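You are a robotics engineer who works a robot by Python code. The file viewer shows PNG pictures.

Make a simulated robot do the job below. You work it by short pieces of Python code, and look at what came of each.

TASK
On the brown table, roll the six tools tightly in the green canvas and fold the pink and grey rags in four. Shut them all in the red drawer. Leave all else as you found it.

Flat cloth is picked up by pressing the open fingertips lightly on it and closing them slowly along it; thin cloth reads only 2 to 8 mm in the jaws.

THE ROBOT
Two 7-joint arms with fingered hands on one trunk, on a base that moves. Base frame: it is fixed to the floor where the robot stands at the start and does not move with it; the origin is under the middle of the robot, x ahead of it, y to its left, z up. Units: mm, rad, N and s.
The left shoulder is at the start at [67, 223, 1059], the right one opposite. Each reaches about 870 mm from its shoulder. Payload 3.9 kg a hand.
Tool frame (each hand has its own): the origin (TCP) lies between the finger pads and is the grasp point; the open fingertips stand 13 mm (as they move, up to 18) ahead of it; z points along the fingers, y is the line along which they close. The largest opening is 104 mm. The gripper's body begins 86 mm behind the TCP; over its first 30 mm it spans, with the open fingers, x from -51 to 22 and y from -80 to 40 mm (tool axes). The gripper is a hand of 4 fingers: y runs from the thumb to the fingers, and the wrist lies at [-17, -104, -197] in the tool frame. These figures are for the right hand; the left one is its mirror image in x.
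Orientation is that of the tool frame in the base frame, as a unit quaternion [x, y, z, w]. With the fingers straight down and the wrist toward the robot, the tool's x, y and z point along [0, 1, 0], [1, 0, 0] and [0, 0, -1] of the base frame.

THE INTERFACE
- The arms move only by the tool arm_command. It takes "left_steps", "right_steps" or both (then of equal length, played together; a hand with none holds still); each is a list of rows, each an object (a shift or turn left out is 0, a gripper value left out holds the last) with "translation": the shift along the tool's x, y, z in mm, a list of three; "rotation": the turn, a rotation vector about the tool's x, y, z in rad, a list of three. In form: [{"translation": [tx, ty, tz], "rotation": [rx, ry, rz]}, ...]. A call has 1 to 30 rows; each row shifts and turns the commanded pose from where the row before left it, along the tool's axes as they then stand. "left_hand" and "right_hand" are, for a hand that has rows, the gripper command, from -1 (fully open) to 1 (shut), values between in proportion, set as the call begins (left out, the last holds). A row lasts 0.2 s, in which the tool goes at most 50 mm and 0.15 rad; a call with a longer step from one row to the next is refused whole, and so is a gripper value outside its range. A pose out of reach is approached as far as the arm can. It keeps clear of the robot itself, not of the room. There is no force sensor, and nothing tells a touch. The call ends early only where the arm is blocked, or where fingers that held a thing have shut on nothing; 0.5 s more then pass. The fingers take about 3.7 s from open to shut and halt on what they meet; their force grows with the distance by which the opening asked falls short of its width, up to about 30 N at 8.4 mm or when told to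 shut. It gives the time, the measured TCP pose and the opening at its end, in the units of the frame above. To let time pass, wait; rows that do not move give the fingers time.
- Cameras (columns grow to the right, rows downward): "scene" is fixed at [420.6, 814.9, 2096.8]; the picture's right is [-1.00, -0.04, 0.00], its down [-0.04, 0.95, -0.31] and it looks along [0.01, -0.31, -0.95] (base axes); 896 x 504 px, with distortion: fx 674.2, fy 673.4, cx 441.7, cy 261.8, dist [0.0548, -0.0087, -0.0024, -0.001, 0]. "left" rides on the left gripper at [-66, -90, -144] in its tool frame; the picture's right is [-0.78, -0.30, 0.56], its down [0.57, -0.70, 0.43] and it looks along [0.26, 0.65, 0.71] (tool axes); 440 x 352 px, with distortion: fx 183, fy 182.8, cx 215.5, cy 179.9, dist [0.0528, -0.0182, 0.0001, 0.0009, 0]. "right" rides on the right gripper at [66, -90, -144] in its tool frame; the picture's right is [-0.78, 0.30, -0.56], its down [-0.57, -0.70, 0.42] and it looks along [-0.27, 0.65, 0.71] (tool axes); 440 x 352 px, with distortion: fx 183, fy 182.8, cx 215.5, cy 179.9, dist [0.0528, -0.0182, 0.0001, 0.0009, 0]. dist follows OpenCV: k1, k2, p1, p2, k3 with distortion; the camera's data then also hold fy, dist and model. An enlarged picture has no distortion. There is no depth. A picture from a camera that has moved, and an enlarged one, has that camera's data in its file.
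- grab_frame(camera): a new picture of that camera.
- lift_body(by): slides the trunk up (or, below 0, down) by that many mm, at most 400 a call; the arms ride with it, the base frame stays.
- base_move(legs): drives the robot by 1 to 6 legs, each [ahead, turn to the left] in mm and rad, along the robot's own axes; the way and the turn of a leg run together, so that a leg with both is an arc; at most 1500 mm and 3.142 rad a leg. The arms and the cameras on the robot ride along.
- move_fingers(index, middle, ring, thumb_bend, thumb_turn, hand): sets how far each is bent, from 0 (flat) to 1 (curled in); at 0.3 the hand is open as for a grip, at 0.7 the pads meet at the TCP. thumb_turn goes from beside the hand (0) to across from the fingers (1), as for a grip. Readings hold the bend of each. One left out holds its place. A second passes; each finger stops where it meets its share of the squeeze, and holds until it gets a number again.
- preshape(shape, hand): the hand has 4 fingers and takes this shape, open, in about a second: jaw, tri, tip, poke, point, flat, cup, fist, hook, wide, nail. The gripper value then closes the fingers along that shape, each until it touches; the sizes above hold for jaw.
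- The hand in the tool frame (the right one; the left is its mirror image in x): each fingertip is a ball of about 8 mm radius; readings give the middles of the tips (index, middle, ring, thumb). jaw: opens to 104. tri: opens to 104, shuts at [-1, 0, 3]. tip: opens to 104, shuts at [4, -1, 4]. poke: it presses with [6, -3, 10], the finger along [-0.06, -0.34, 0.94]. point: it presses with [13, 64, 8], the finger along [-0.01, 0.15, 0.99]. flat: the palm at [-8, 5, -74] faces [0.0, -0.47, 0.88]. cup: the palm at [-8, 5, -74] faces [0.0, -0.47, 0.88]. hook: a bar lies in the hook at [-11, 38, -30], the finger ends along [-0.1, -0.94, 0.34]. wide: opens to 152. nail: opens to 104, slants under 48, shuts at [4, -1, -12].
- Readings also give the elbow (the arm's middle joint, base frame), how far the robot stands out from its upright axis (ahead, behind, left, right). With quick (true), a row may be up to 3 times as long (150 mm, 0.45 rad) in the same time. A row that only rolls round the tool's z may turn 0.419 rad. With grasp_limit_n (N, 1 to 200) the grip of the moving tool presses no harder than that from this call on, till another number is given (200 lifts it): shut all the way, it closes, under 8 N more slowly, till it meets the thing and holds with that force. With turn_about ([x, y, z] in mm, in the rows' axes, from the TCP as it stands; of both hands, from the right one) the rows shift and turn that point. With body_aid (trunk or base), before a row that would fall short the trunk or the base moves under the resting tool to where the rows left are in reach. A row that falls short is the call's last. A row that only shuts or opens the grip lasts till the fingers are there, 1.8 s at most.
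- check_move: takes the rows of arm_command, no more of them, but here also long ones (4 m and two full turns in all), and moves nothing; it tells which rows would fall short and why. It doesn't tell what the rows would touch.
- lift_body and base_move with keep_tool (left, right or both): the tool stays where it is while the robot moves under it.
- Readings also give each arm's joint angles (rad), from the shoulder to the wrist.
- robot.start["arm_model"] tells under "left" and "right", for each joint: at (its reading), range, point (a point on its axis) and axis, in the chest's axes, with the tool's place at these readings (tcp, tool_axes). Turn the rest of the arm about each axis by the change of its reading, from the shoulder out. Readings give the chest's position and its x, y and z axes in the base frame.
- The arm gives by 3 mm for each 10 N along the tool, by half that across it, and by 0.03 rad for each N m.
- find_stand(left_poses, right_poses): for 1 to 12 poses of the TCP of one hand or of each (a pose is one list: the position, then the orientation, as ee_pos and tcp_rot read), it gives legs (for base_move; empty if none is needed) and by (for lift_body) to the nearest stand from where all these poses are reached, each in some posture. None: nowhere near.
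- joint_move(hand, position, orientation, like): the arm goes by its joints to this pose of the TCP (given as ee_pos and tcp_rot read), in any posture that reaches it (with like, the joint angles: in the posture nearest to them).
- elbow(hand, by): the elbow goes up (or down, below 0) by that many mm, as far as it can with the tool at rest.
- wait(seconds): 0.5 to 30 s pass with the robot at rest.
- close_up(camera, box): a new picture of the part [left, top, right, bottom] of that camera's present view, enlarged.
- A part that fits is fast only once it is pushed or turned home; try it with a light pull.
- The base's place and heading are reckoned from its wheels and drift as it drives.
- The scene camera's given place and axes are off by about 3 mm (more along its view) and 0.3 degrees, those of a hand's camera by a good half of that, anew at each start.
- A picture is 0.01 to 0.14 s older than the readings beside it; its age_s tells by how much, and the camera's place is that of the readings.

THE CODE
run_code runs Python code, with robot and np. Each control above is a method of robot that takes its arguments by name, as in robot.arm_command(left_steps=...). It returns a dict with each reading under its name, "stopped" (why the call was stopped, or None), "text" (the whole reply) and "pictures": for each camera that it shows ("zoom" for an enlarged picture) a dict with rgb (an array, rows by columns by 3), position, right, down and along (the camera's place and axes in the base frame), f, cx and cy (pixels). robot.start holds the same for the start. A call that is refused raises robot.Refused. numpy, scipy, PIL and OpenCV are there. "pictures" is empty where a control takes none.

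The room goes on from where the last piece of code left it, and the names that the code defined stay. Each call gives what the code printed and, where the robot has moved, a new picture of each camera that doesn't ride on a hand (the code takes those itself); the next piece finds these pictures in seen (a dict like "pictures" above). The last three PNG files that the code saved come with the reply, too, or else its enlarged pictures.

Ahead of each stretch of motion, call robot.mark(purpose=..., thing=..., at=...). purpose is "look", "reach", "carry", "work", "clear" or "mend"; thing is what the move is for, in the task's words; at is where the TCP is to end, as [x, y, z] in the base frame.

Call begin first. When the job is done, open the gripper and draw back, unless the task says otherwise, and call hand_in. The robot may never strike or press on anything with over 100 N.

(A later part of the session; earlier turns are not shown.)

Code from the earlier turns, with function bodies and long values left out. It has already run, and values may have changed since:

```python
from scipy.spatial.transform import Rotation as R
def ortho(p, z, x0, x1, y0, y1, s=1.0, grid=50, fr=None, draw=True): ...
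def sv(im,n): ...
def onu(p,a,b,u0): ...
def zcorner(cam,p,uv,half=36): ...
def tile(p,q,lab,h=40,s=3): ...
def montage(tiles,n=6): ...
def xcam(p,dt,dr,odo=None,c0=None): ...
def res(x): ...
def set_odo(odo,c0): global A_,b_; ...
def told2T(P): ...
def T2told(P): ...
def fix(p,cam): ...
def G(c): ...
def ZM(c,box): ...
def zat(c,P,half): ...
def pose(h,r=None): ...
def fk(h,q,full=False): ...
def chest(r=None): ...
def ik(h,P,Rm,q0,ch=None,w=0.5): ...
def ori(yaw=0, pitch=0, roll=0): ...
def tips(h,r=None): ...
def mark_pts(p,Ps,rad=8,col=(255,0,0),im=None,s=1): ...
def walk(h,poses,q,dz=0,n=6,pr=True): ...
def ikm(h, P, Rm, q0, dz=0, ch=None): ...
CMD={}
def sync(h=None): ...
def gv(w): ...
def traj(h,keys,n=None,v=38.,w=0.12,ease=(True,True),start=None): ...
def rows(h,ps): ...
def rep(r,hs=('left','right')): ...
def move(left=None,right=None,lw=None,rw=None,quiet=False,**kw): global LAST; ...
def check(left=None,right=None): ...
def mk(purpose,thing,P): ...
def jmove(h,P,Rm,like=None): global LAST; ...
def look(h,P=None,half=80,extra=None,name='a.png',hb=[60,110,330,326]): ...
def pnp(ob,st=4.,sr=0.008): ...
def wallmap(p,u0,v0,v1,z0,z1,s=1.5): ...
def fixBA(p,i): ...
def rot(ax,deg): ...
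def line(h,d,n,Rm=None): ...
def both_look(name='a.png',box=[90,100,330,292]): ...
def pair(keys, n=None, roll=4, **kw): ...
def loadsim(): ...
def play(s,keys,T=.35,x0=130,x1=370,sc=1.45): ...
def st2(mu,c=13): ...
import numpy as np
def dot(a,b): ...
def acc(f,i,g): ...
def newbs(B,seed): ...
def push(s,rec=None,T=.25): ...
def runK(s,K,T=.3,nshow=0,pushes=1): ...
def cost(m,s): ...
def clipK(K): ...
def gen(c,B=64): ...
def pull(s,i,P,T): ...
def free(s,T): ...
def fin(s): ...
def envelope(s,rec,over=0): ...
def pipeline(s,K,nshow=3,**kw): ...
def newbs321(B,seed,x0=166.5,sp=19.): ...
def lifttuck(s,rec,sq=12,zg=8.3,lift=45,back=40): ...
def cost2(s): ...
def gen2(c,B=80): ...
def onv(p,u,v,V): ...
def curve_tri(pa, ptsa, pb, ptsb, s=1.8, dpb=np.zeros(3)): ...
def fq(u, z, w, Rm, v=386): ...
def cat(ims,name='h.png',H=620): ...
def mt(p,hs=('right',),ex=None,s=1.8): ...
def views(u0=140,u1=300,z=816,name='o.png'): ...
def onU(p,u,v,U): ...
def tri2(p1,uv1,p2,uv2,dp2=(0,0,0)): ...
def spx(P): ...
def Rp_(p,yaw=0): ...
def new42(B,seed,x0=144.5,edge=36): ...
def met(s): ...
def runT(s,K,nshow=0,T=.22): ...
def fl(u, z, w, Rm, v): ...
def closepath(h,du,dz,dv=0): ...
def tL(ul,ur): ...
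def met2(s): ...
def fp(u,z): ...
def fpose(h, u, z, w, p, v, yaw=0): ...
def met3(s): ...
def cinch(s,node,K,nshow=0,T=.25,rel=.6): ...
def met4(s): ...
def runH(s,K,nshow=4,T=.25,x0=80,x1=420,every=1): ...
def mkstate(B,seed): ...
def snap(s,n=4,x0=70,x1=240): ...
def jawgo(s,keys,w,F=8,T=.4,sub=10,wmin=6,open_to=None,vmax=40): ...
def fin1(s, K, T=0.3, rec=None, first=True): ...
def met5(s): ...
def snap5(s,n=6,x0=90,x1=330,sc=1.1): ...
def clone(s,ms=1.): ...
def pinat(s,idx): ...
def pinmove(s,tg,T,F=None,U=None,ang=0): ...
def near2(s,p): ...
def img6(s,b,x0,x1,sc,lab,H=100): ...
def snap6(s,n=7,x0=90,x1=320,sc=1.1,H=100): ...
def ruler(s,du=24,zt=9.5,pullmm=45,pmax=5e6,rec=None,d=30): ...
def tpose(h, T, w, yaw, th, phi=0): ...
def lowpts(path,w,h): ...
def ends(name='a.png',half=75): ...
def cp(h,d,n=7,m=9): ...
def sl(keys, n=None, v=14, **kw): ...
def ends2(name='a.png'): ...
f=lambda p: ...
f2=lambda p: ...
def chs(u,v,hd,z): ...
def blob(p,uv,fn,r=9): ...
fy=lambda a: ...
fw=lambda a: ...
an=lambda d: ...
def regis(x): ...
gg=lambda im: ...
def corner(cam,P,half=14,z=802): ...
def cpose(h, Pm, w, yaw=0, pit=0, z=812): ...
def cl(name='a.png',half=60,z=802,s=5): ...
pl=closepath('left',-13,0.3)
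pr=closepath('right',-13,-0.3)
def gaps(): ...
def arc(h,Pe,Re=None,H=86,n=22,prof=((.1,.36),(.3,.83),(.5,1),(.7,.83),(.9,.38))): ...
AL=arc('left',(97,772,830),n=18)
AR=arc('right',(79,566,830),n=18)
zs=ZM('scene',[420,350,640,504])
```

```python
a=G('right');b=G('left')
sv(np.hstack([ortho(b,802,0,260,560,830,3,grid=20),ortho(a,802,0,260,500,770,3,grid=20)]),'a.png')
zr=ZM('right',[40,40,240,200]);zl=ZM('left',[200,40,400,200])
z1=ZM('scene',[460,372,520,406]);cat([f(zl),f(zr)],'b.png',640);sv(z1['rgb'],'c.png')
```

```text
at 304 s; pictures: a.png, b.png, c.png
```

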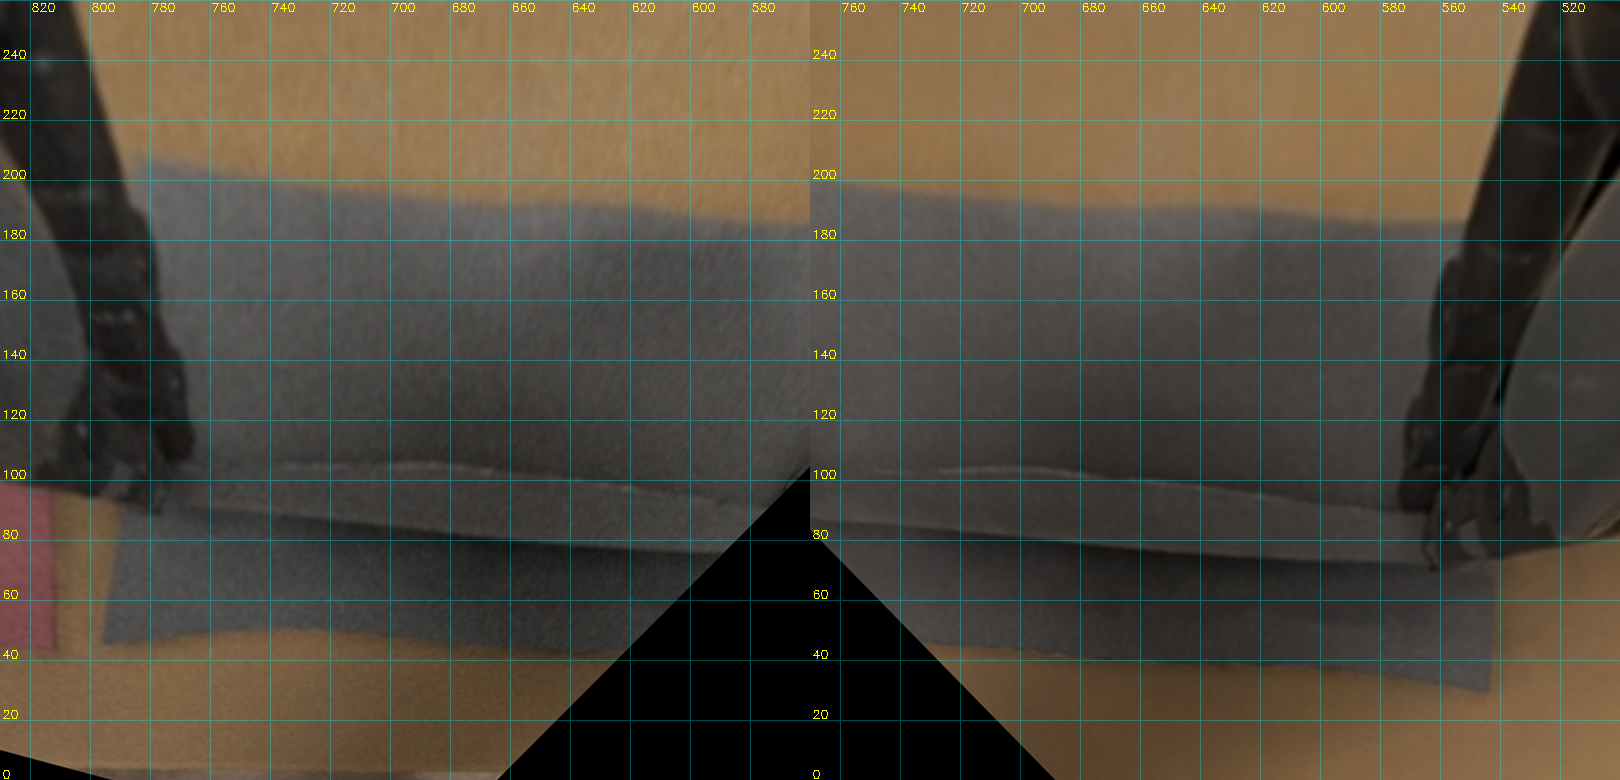

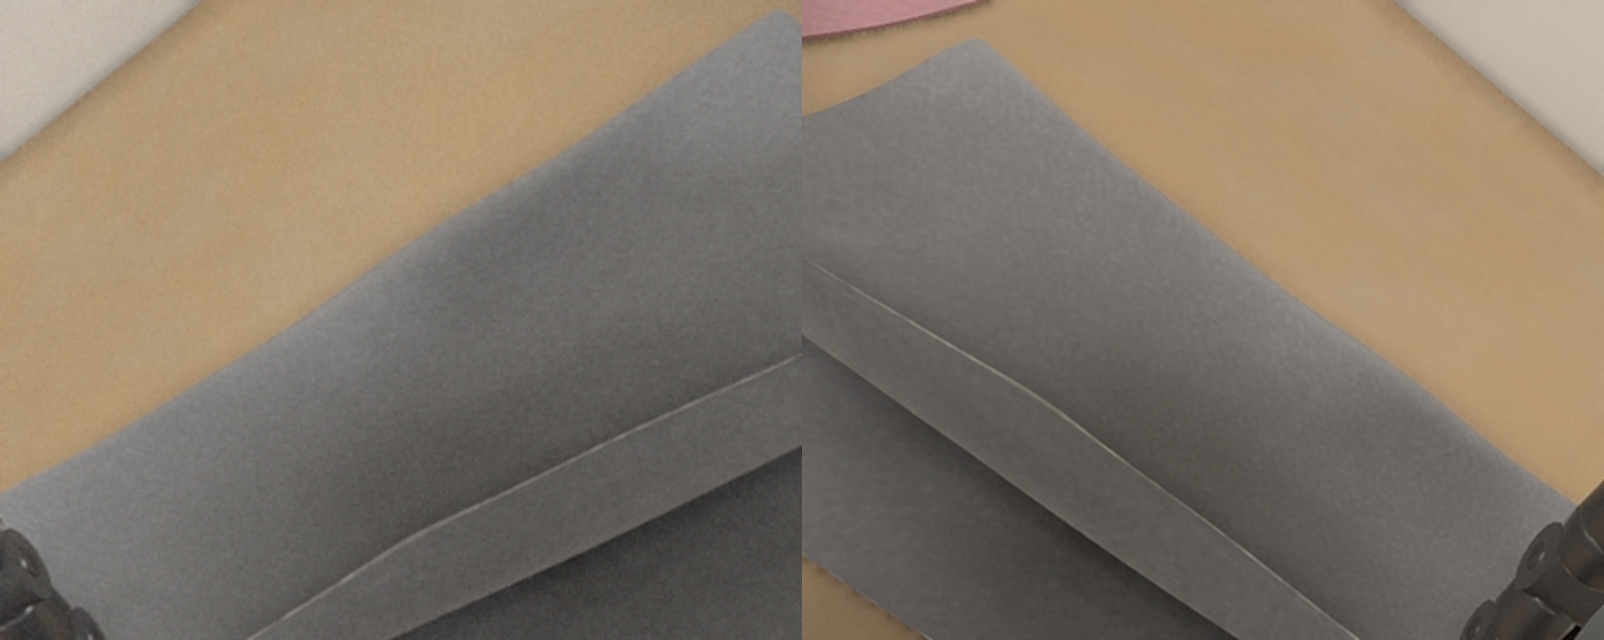

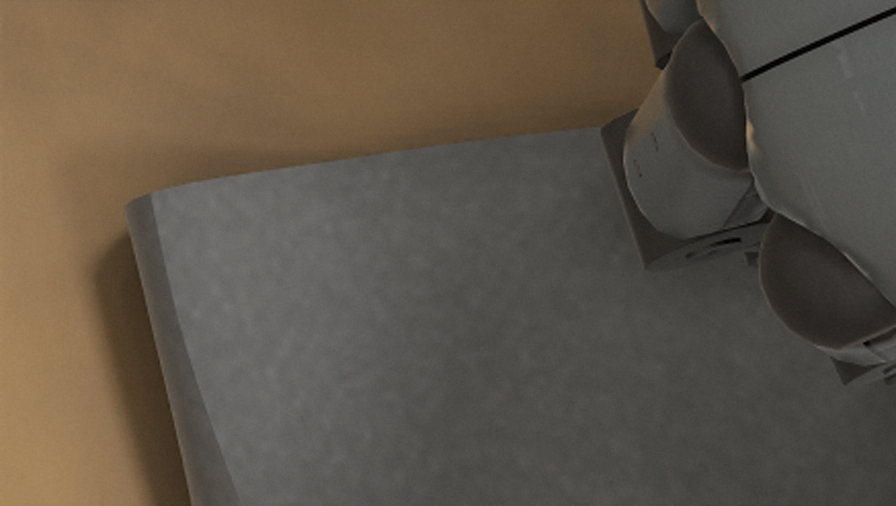

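```python
o={}
for h in ('left','right'):
    P,Rm=CMD[h];b=np.array([P[0],P[1],0.])
    o[h]=traj(h,[(b+[24,-1.5,868],None),(b+[58,-3.5,910],None)],n=5)
    o[h]+=traj(h,[(b+[50,-3,868],None),(b+[32,-2,830],None),(b+[7,0,819],None)],n=8,start=o[h][-1])
mk('mend','grey rag',o['right'][-1][0]);move(o['left'],o['right']);gaps()
zs=ZM('scene',[420,350,640,504]);sv(ortho(zs,805,0,260,500,780,3,grid=20),'a.png');_=both_look('b.png',[60,60,380,316])
```

```text
t 307.3 stopped None
  left [103.7 772.1 819.1] err [-0.3  0.1  0.1] [ 0.2  0.  -0.3] w 0.0 q [-0.02  0.52 -0.77  2.18 -0.04 -1.26  0.8 ] 
    tips [[108.0, 765.0, 816.0], [108.2, 782.7, 813.9], [103.6, 801.7, 816.6], [94.5, 773.1, 815.0]]
  right [ 85.9 565.5 819.5] err [-0.1 -0.5  0.5] [ 0.3 -0.1 -0. ] w 0.0 q [ 0.69  1.16 -1.61  2.39 -0.01 -1.33  1.95] 
    tips [[89.6, 572.6, 815.9], [91.9, 554.4, 814.7], [85.5, 536.5, 818.3], [77.1, 565.6, 815.4]]
left [15.7 16.9 30.1]
right [14.3 18.6 30.4]
at 307 s; pictures: scene, a.png, b.png
```

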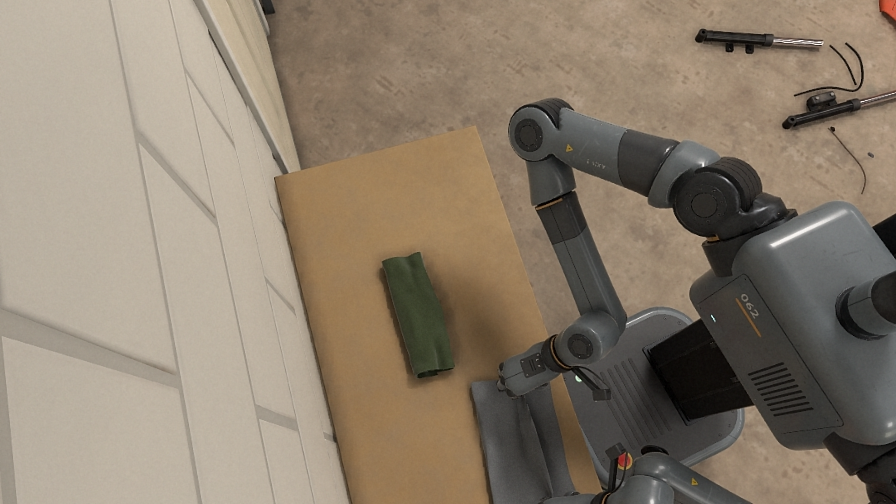

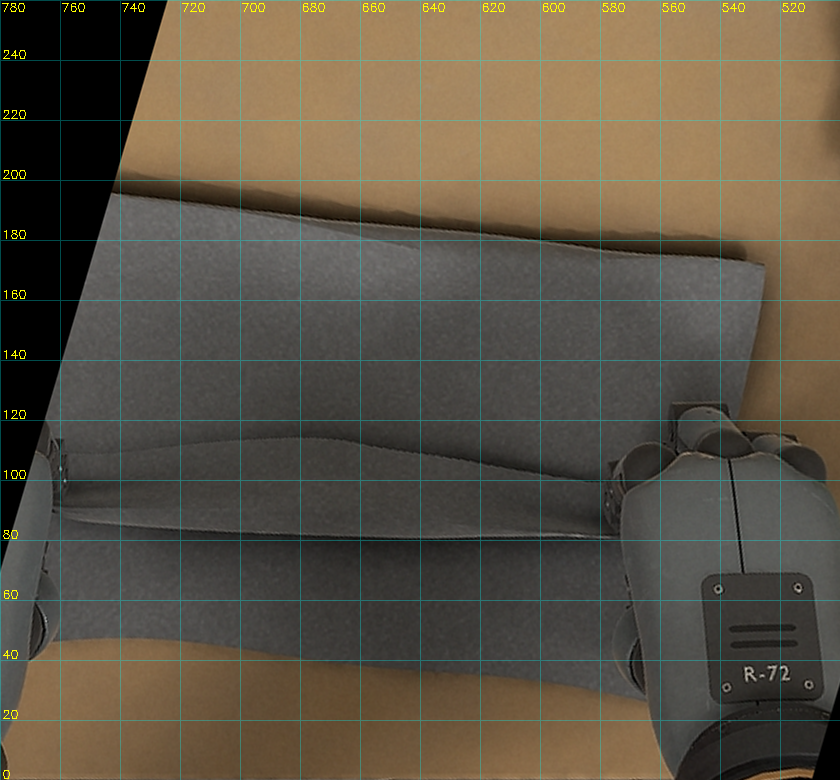

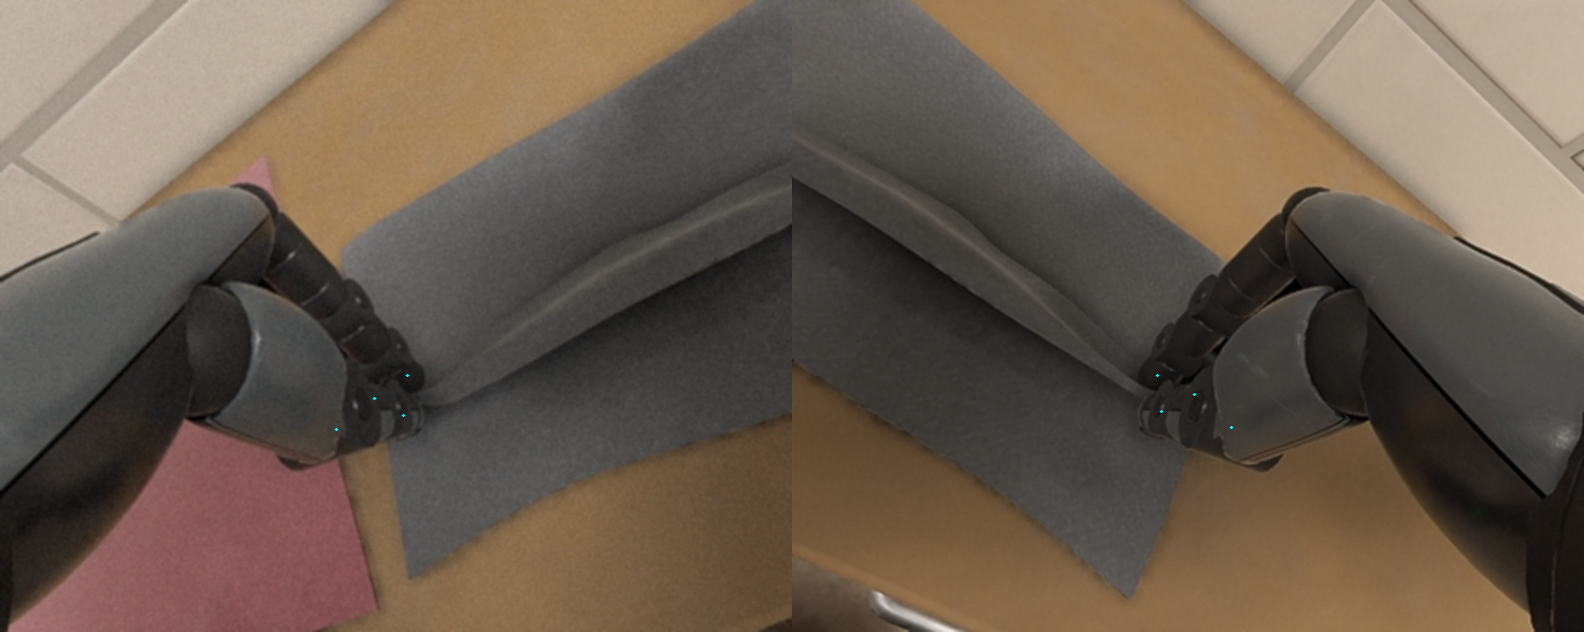

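```python
a=G('right');b=G('left')
sv(np.hstack([ortho(b,802,0,260,560,830,3,grid=20),ortho(a,802,0,260,500,770,3,grid=20)]),'a.png')
f3=lambda p:np.clip(((np.asarray(p['rgb'])/255.)**.7-.15)*1.9*255,0,255)
zr=zat('right',(130,760,810),45);zl=zat('left',(120,560,810),45)
cat([f3(zl),f3(zr)],'b.png',640)
sv(f3(ZM('scene',[462,370,612,504])).astype(np.uint8),'c.png')
```

```text
at 307 s; pictures: a.png, b.png, c.png
```

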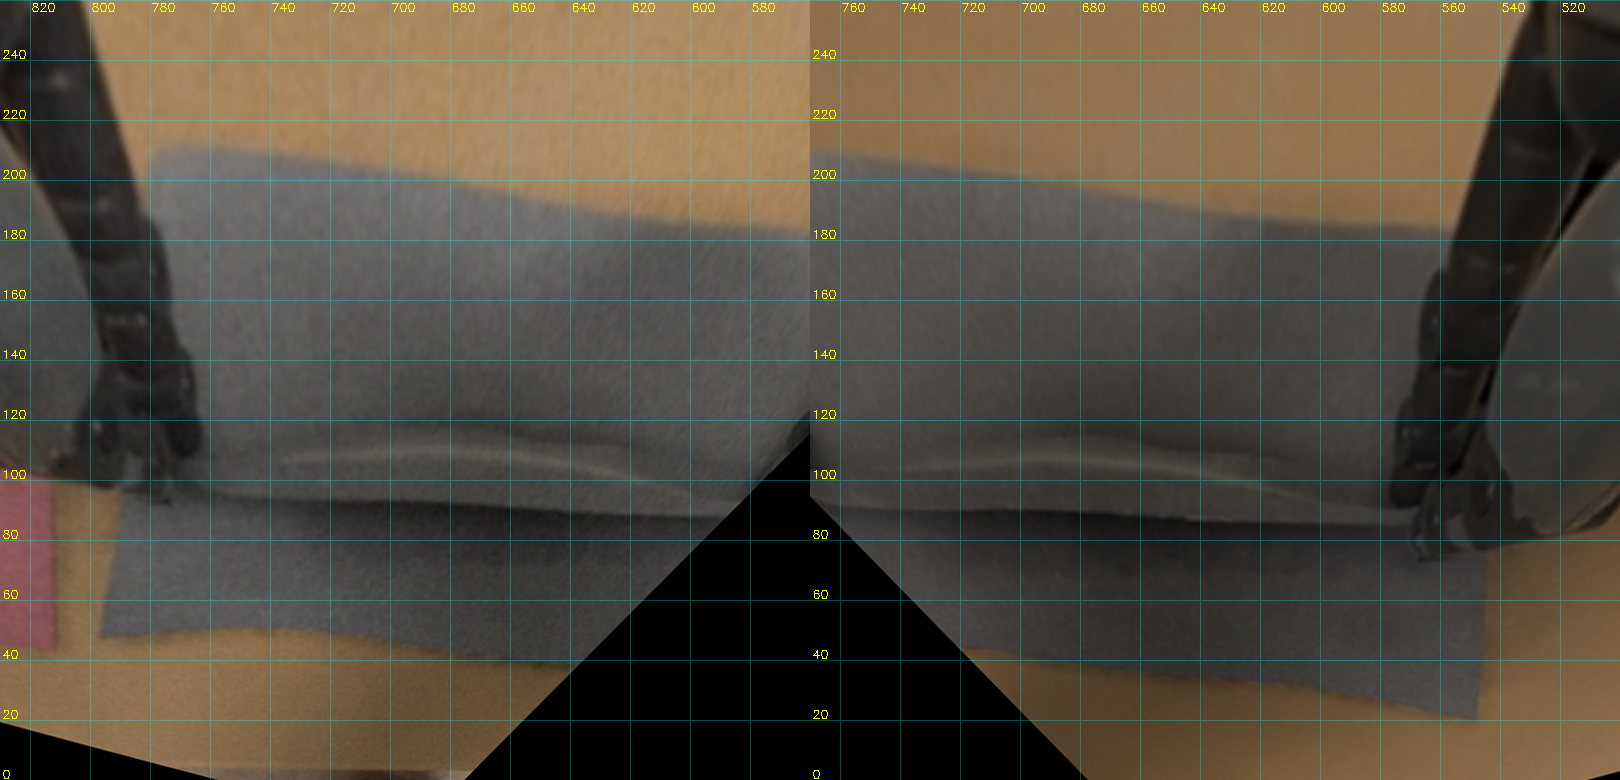

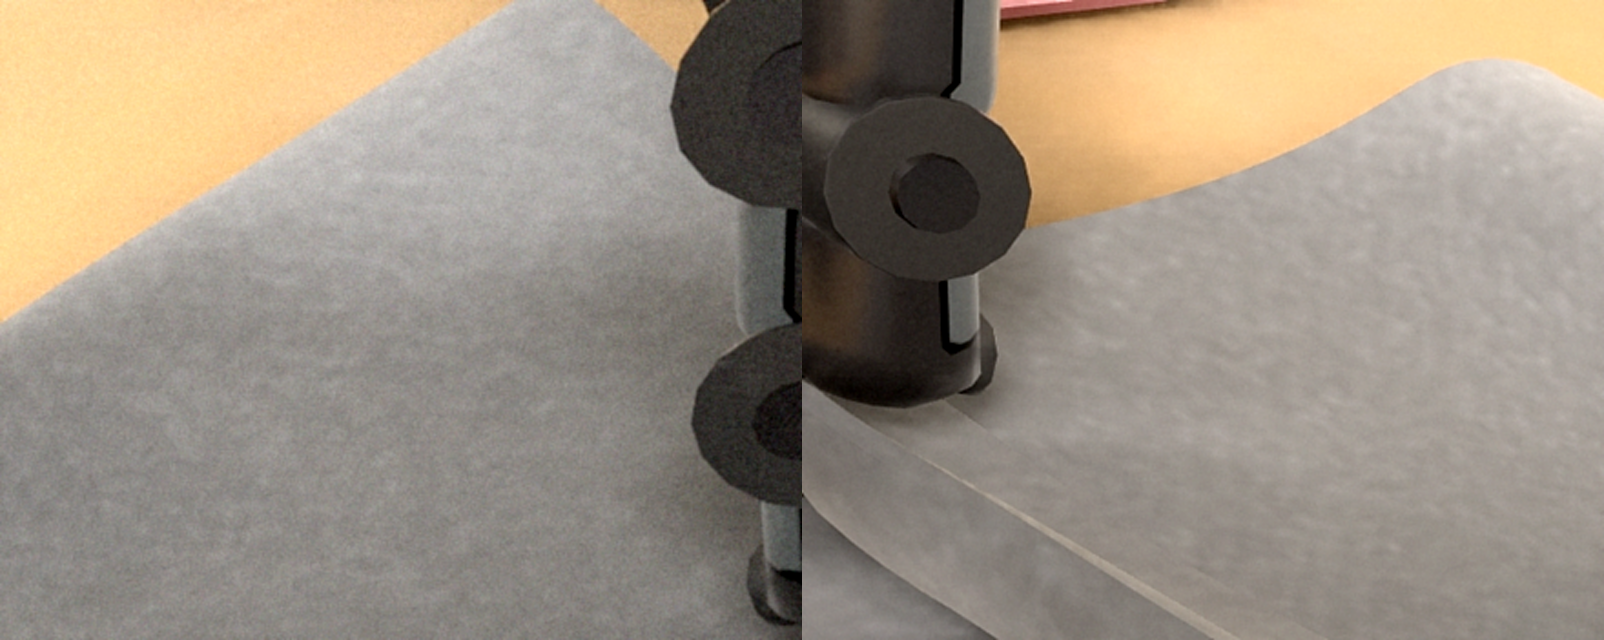

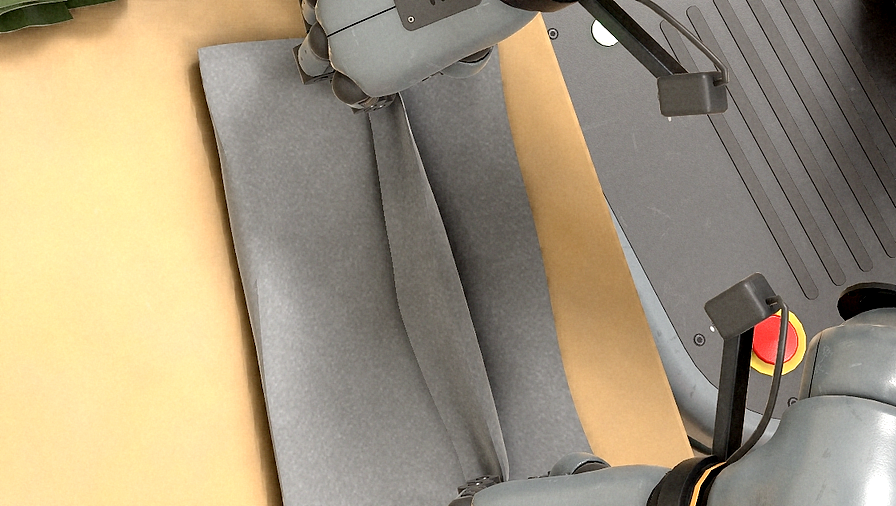

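```python
pl=cp('left',(-12,0,1.5),n=5,m=6);pr=cp('right',(-12,0,1.5),n=5,m=6)
mk('clear','grey rag',pr[-1][0]);move(pl,pr,lw=30,rw=30)
_=both_look('b.png',[60,60,380,316]);sv(f3(ZM('scene',[462,370,612,504])).astype(np.uint8),'c.png')
```

```text
t 308.8 stopped None
  left [ 91.8 772.2 820.1] err [-0.2  0.2 -0.4] [ 0.3  0.1 -0.3] w 29.4 q [-0.05  0.54 -0.77  2.22 -0.06 -1.27  0.81] 
    tips [[115.3, 762.5, 817.1], [115.3, 782.7, 816.0], [114.9, 803.0, 817.9], [67.9, 772.7, 817.2]]
  right [ 73.8 565.  820.5] err [-0.2 -1.   0. ] [ 0.3 -0.1 -0. ] w 31.4 q [ 0.67  1.16 -1.62  2.41 -0.04 -1.35  1.96] 
    tips [[97.0, 574.0, 817.5], [97.0, 555.0, 815.3], [96.9, 534.3, 818.5], [49.4, 565.1, 818.6]]
at 309 s; pictures: scene, b.png, c.png
```

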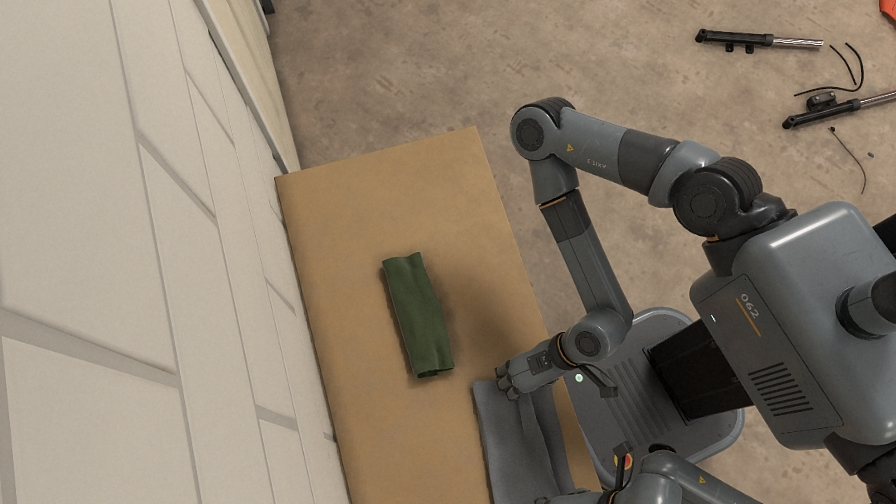

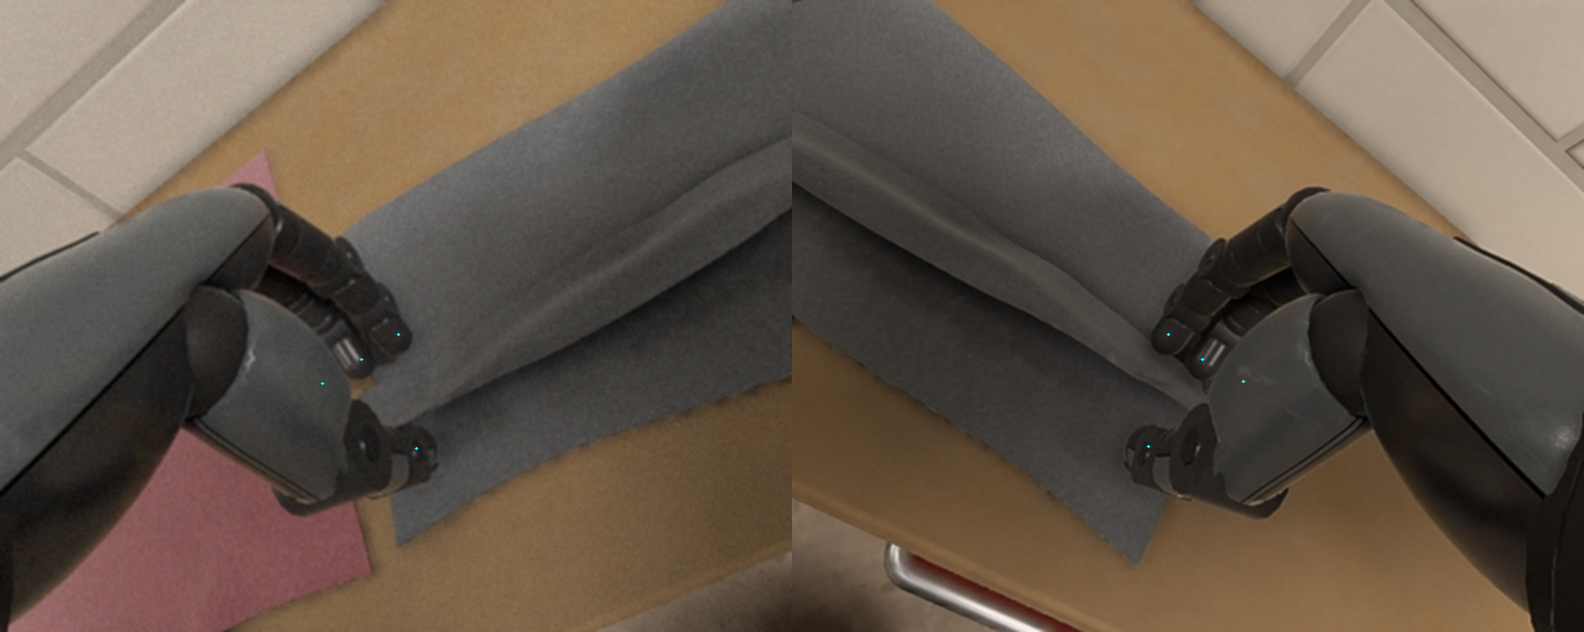

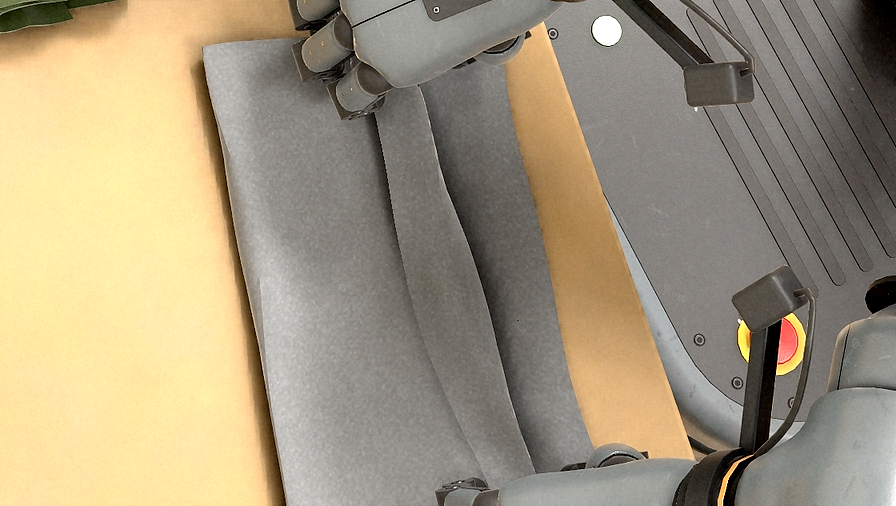

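```python
o={}
for h,z in (('left',815.5),('right',816.8)):
    P,Rm=CMD[h];o[h]=traj(h,[((P[0]-3,P[1],z+.5),None),((P[0]-15,P[1],z),None),((P[0]-38,P[1],z),None)],n=6)
mk('work','grey rag',o['right'][-1][0]);move(o['left'],o['right'])
_=both_look('b.png',[60,60,380,316]);sv(f3(ZM('scene',[462,370,612,504])).astype(np.uint8),'c.png')
```

```text
t 310.3 stopped None
  left [ 53.6 772.9 815.7] err [-0.4  0.9  0.2] [ 0.2  0.  -0.3] w 29.7 q [-0.17  0.58 -0.8   2.3  -0.14 -1.24  0.82] 
    tips [[77.0, 763.2, 812.7], [77.1, 783.4, 811.6], [76.7, 803.7, 813.5], [29.7, 773.4, 812.8]]
  right [ 35.5 565.4 817. ] err [-0.5 -0.6  0.2] [ 0.3 -0.1 -0. ] w 31.7 q [ 0.62  1.14 -1.69  2.46 -0.15 -1.42  2.  ] 
    tips [[58.7, 574.5, 814.0], [58.7, 555.4, 811.8], [58.6, 534.7, 815.0], [11.1, 565.6, 815.1]]
at 310 s; pictures: scene, b.png, c.png
```

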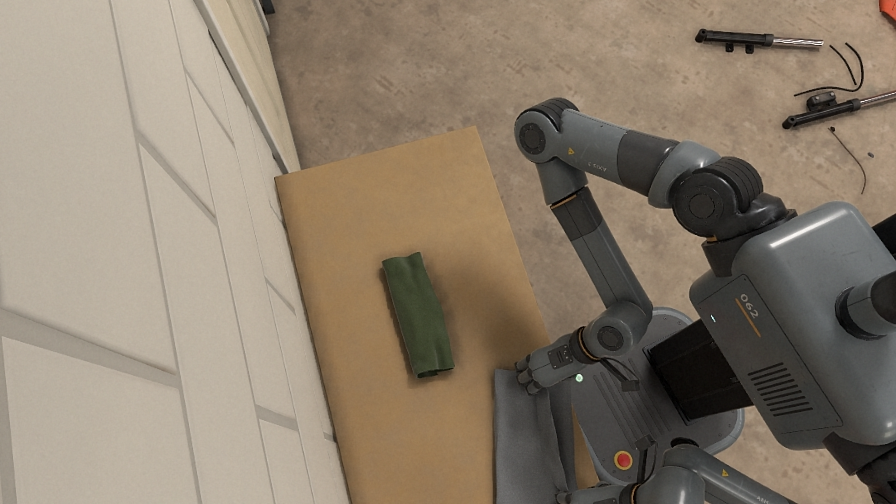

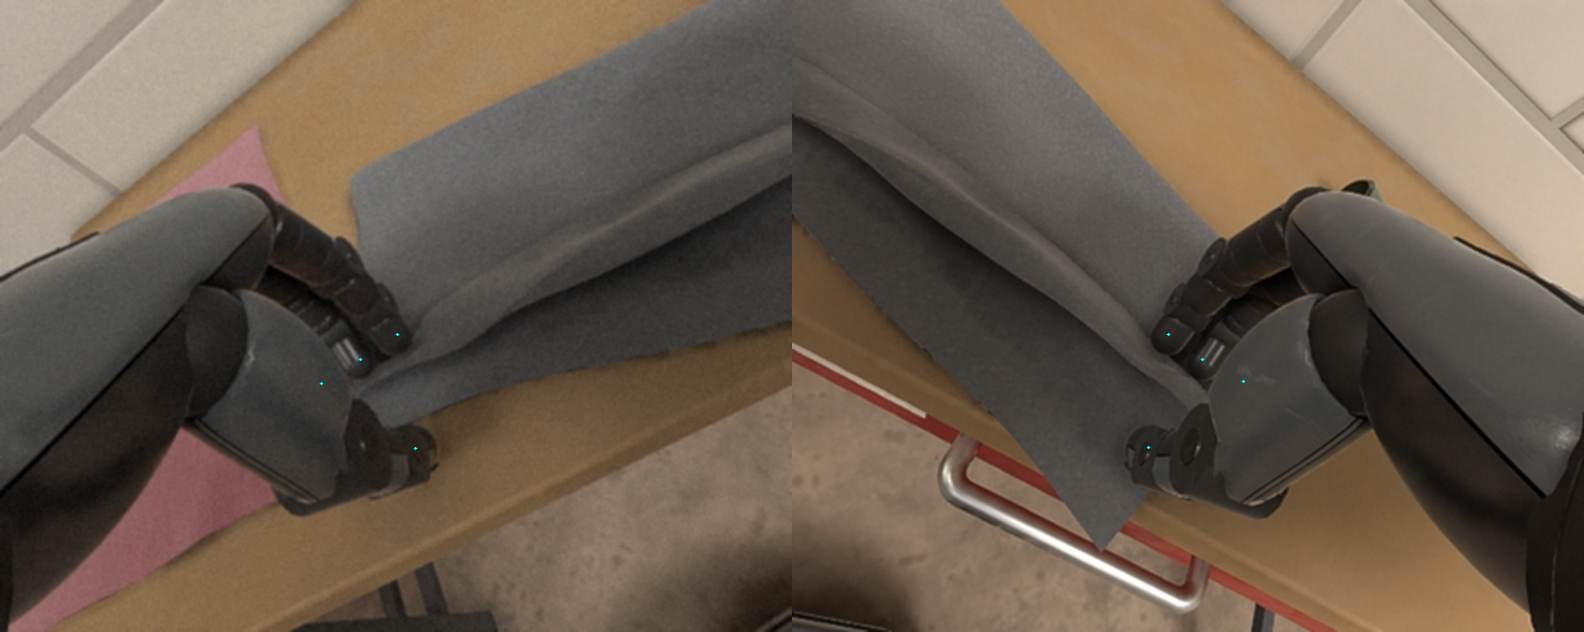

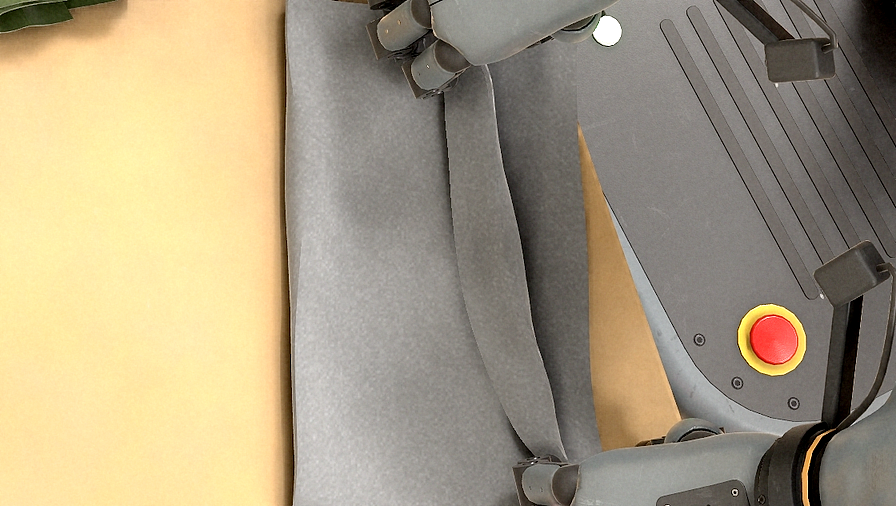

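```python
a=G('right');b=G('left');zs=ZM('scene',[440,340,660,504])
g3=lambda im:np.clip(((im/255.)**.7-.1)*1.5*255,0,255).astype(np.uint8)
sv(np.hstack([g3(ortho(zs,805,-40,230,500,800,2.8,grid=20)),g3(ortho(b,802,-40,230,540,830,2.8,grid=20))]),'a.png')
zr=zat('right',(80,765,810),40);zl=zat('left',(50,575,810),40)
cat([f3(zl),f3(zr)],'b.png',640)
```

```text
at 310 s; pictures: a.png, b.png
```

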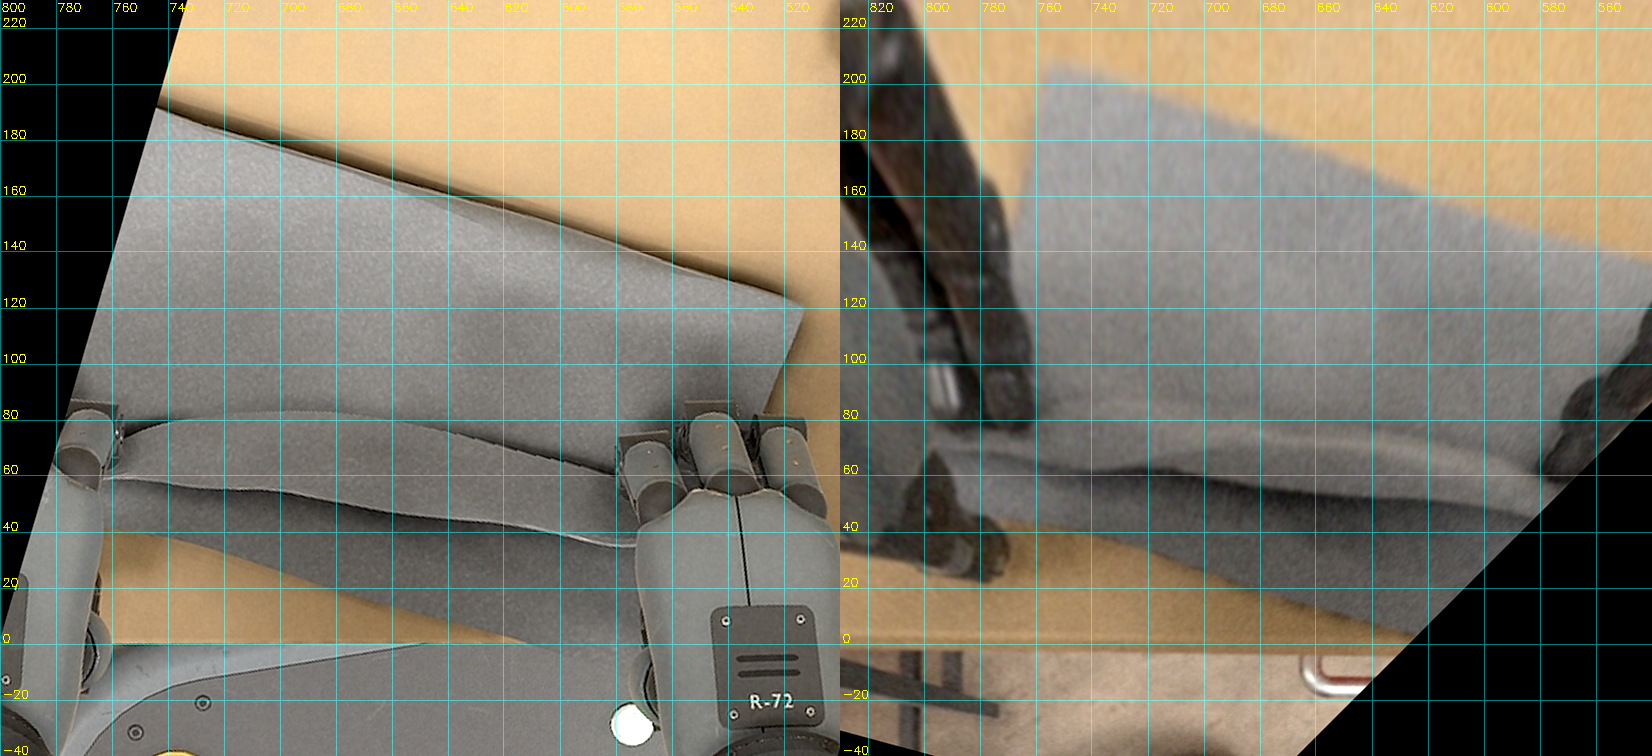

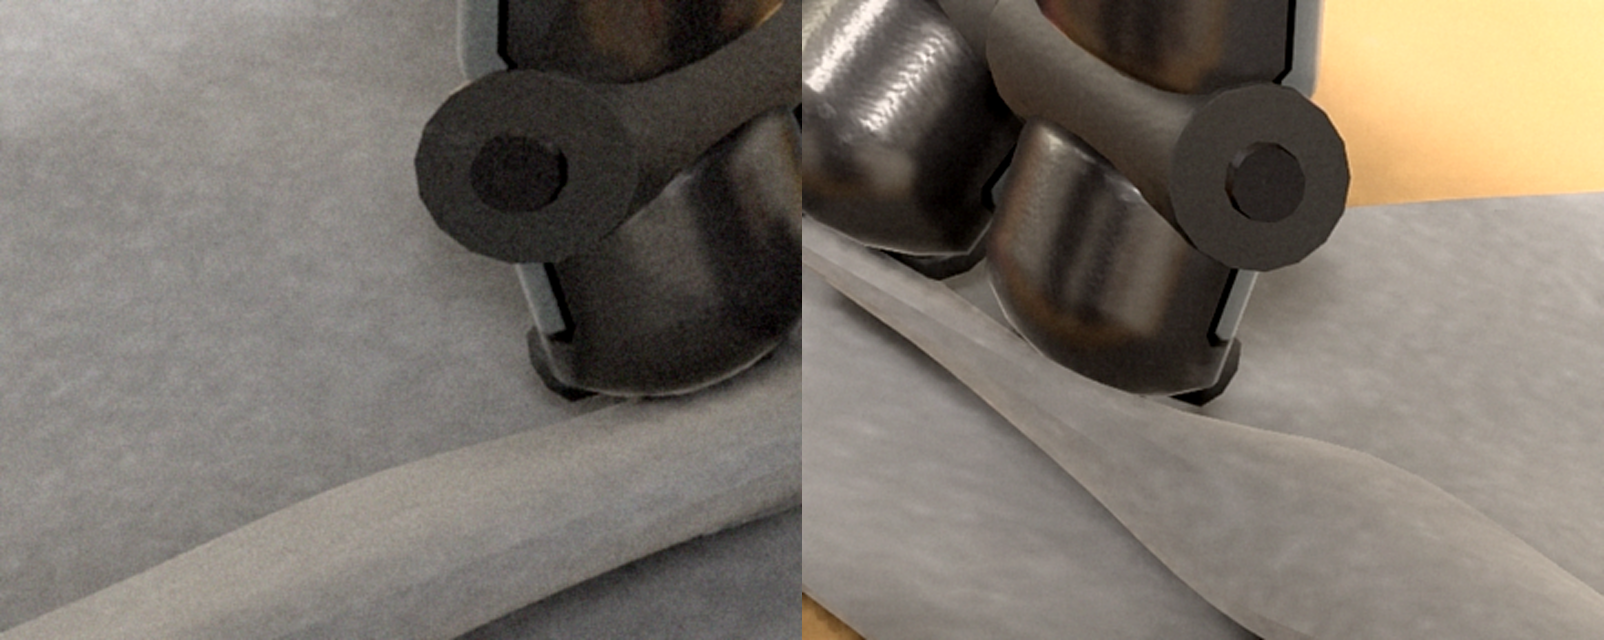

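```python
P,Rm=CMD['right'];pr=traj('right',[(P+[0,0,3.2],None),(P+[-8,2,3.2],None),(P+[-26,7,3.2],None)],n=6)
P,Rm=CMD['left'];pl=traj('left',[(P+[-26,-2,0],None)],n=6)
mk('mend','grey rag',pr[-1][0]);move(pl,pr)
def gl(u0=-40,u1=230,v0=500,v1=800):
    b=G('left');zs=ZM('scene',[440,340,660,504])
    sv(np.hstack([g3(ortho(zs,805,u0,u1,v0,v1,2.6,grid=20)),g3(ortho(b,802,u0,u1,v0+40,v1+30,2.6,grid=20))]),'a.png')
gl();_=both_look('b.png',[60,60,380,316])
```

```text
t 311.8 stopped None
  left [ 27.6 769.9 815.1] err [-0.4 -0.1 -0.4] [-0.   0.1 -0. ] w 29.7 q [-0.25  0.61 -0.83  2.35 -0.21 -1.22  0.84] 
    tips [[51.1, 760.3, 812.1], [51.1, 780.5, 810.9], [50.6, 800.8, 812.7], [3.7, 770.3, 812.2]]
  right [  9.8 572.6 820.6] err [-0.2 -0.4  0.6] [ 0.3 -0.1 -0.1] w 31.7 q [ 0.58  1.1  -1.72  2.49 -0.22 -1.51  2.  ] 
    tips [[33.0, 581.6, 817.6], [32.9, 562.5, 815.4], [32.8, 541.8, 818.6], [-14.6, 572.8, 818.7]]
at 312 s; pictures: scene, a.png, b.png
```

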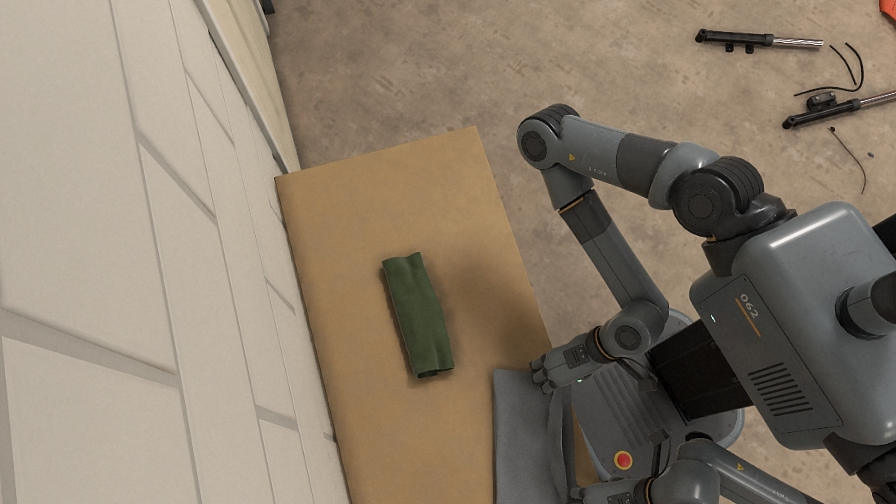

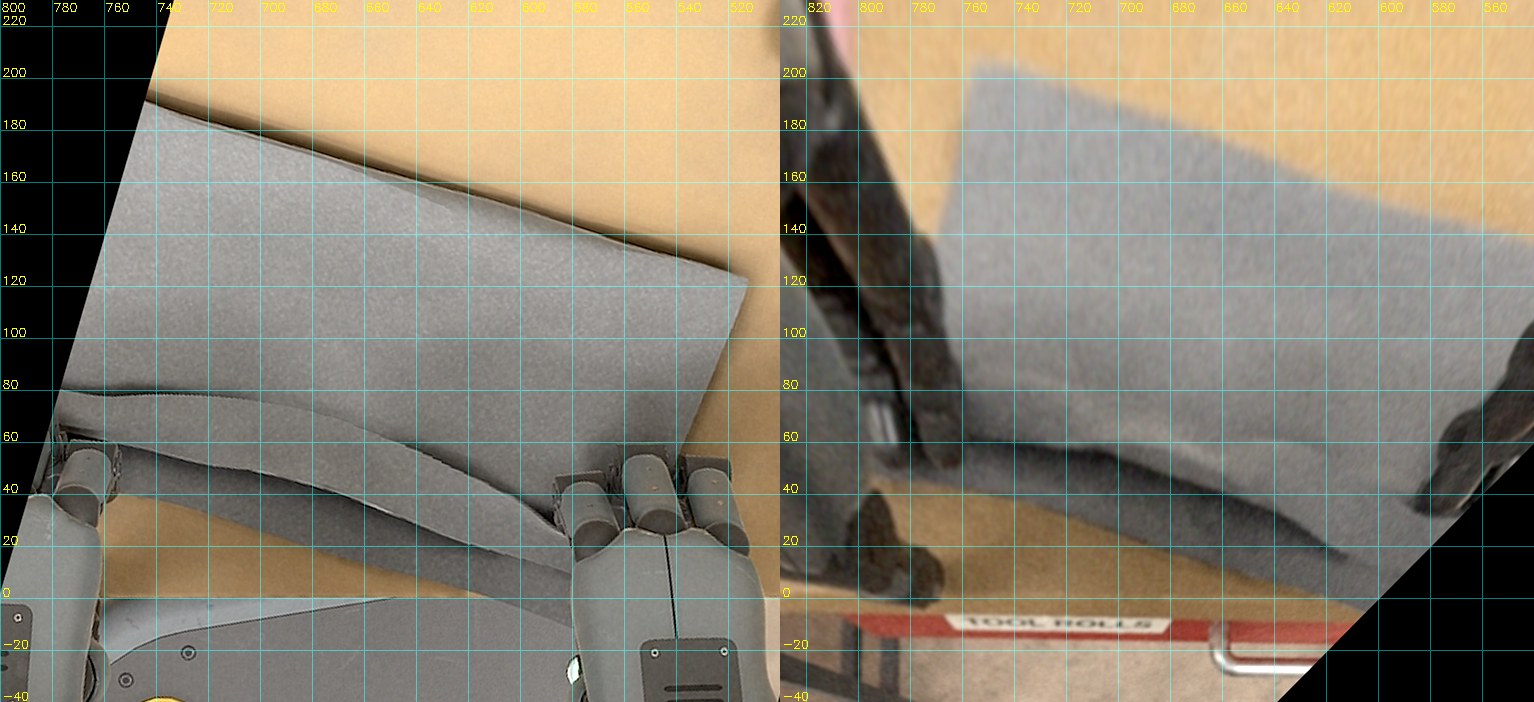

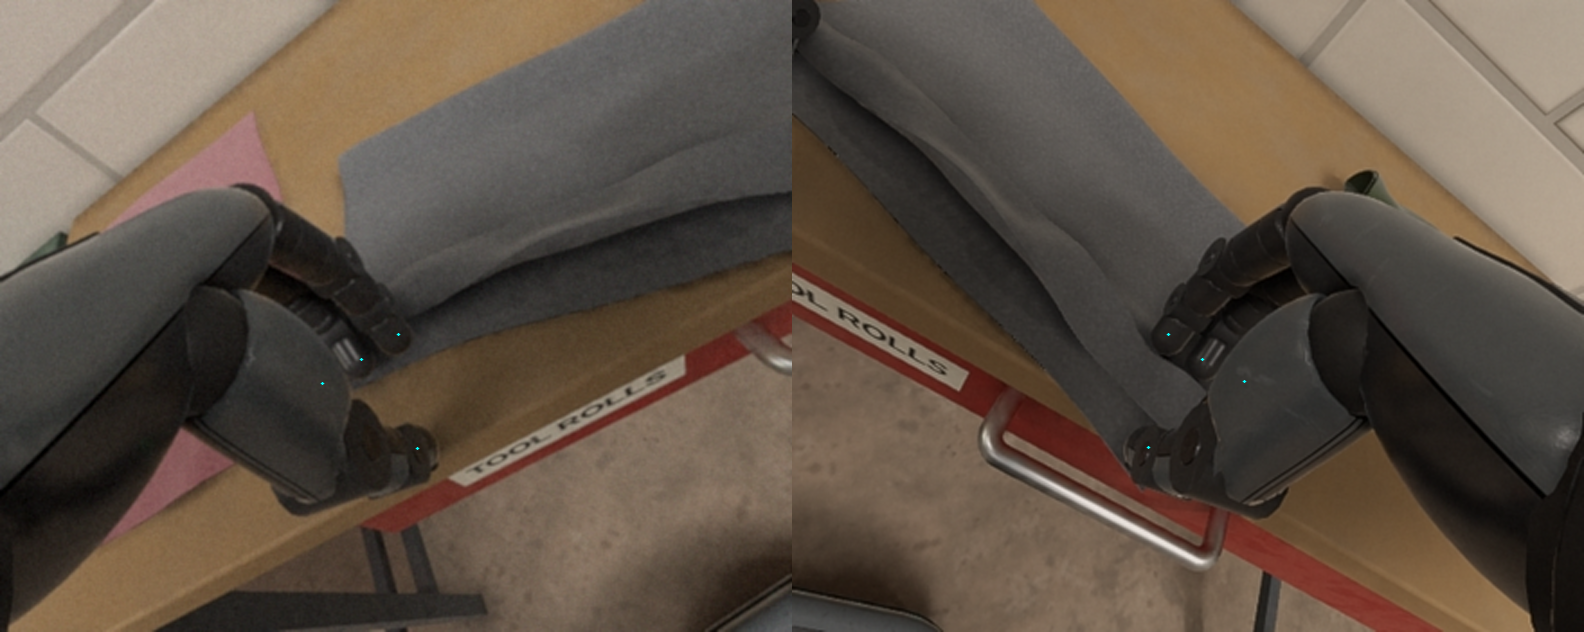

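```python
P,Rm=CMD['right'];pr=traj('right',[(P+[-12,3,-1],None),(P+[-25,7,-2.2],None)],n=8)
e=cpose('left',(96,738),30,yaw=-10,z=817)
P,Rm=CMD['left'];pl=traj('left',[(P+[6,-2,16],None),((e[0]+[-14,4,17]),e[1]),e],n=8)
check(pl,pr);mk('mend','grey rag',pr[-1][0]);move(pl,pr)
gl();_=both_look('b.png',[60,60,380,316])
```

```text
every row is in reach
left fingertips at the last pose, as now bent (base frame): [[189.0, 814.0, 814.0], [186.0, 834.0, 812.0], [182.0, 854.0, 815.0], [142.0, 815.0, 814.0]]
right fingertips at the last pose, as now bent (base frame): [[157.0, 652.0, 815.0], [164.0, 634.0, 814.0], [171.0, 615.0, 816.0], [116.0, 627.0, 816.0]]
t 314.0 stopped None
  left [ 72.9 742.4 816.8] err [-0.5  0.4 -0.2] [ 0.  -0.3 -0.1] w 29.7 q [-0.05  0.57 -0.84  2.25 -0.02 -1.21  0.71] 
    tips [[94.4, 728.8, 814.0], [97.9, 748.7, 812.8], [101.0, 768.8, 814.6], [49.4, 747.0, 813.7]]
  right [-14.8 579.1 818.6] err [ 0.2 -0.9  0.8] [ 0.3 -0.1 -0.1] w 31.7 q [ 0.56  1.04 -1.78  2.5  -0.28 -1.57  2.02] 
    tips [[8.4, 588.1, 815.6], [8.4, 569.0, 813.4], [8.2, 548.3, 816.6], [-39.2, 579.3, 816.7]]
at 314 s; pictures: scene, a.png, b.png
```

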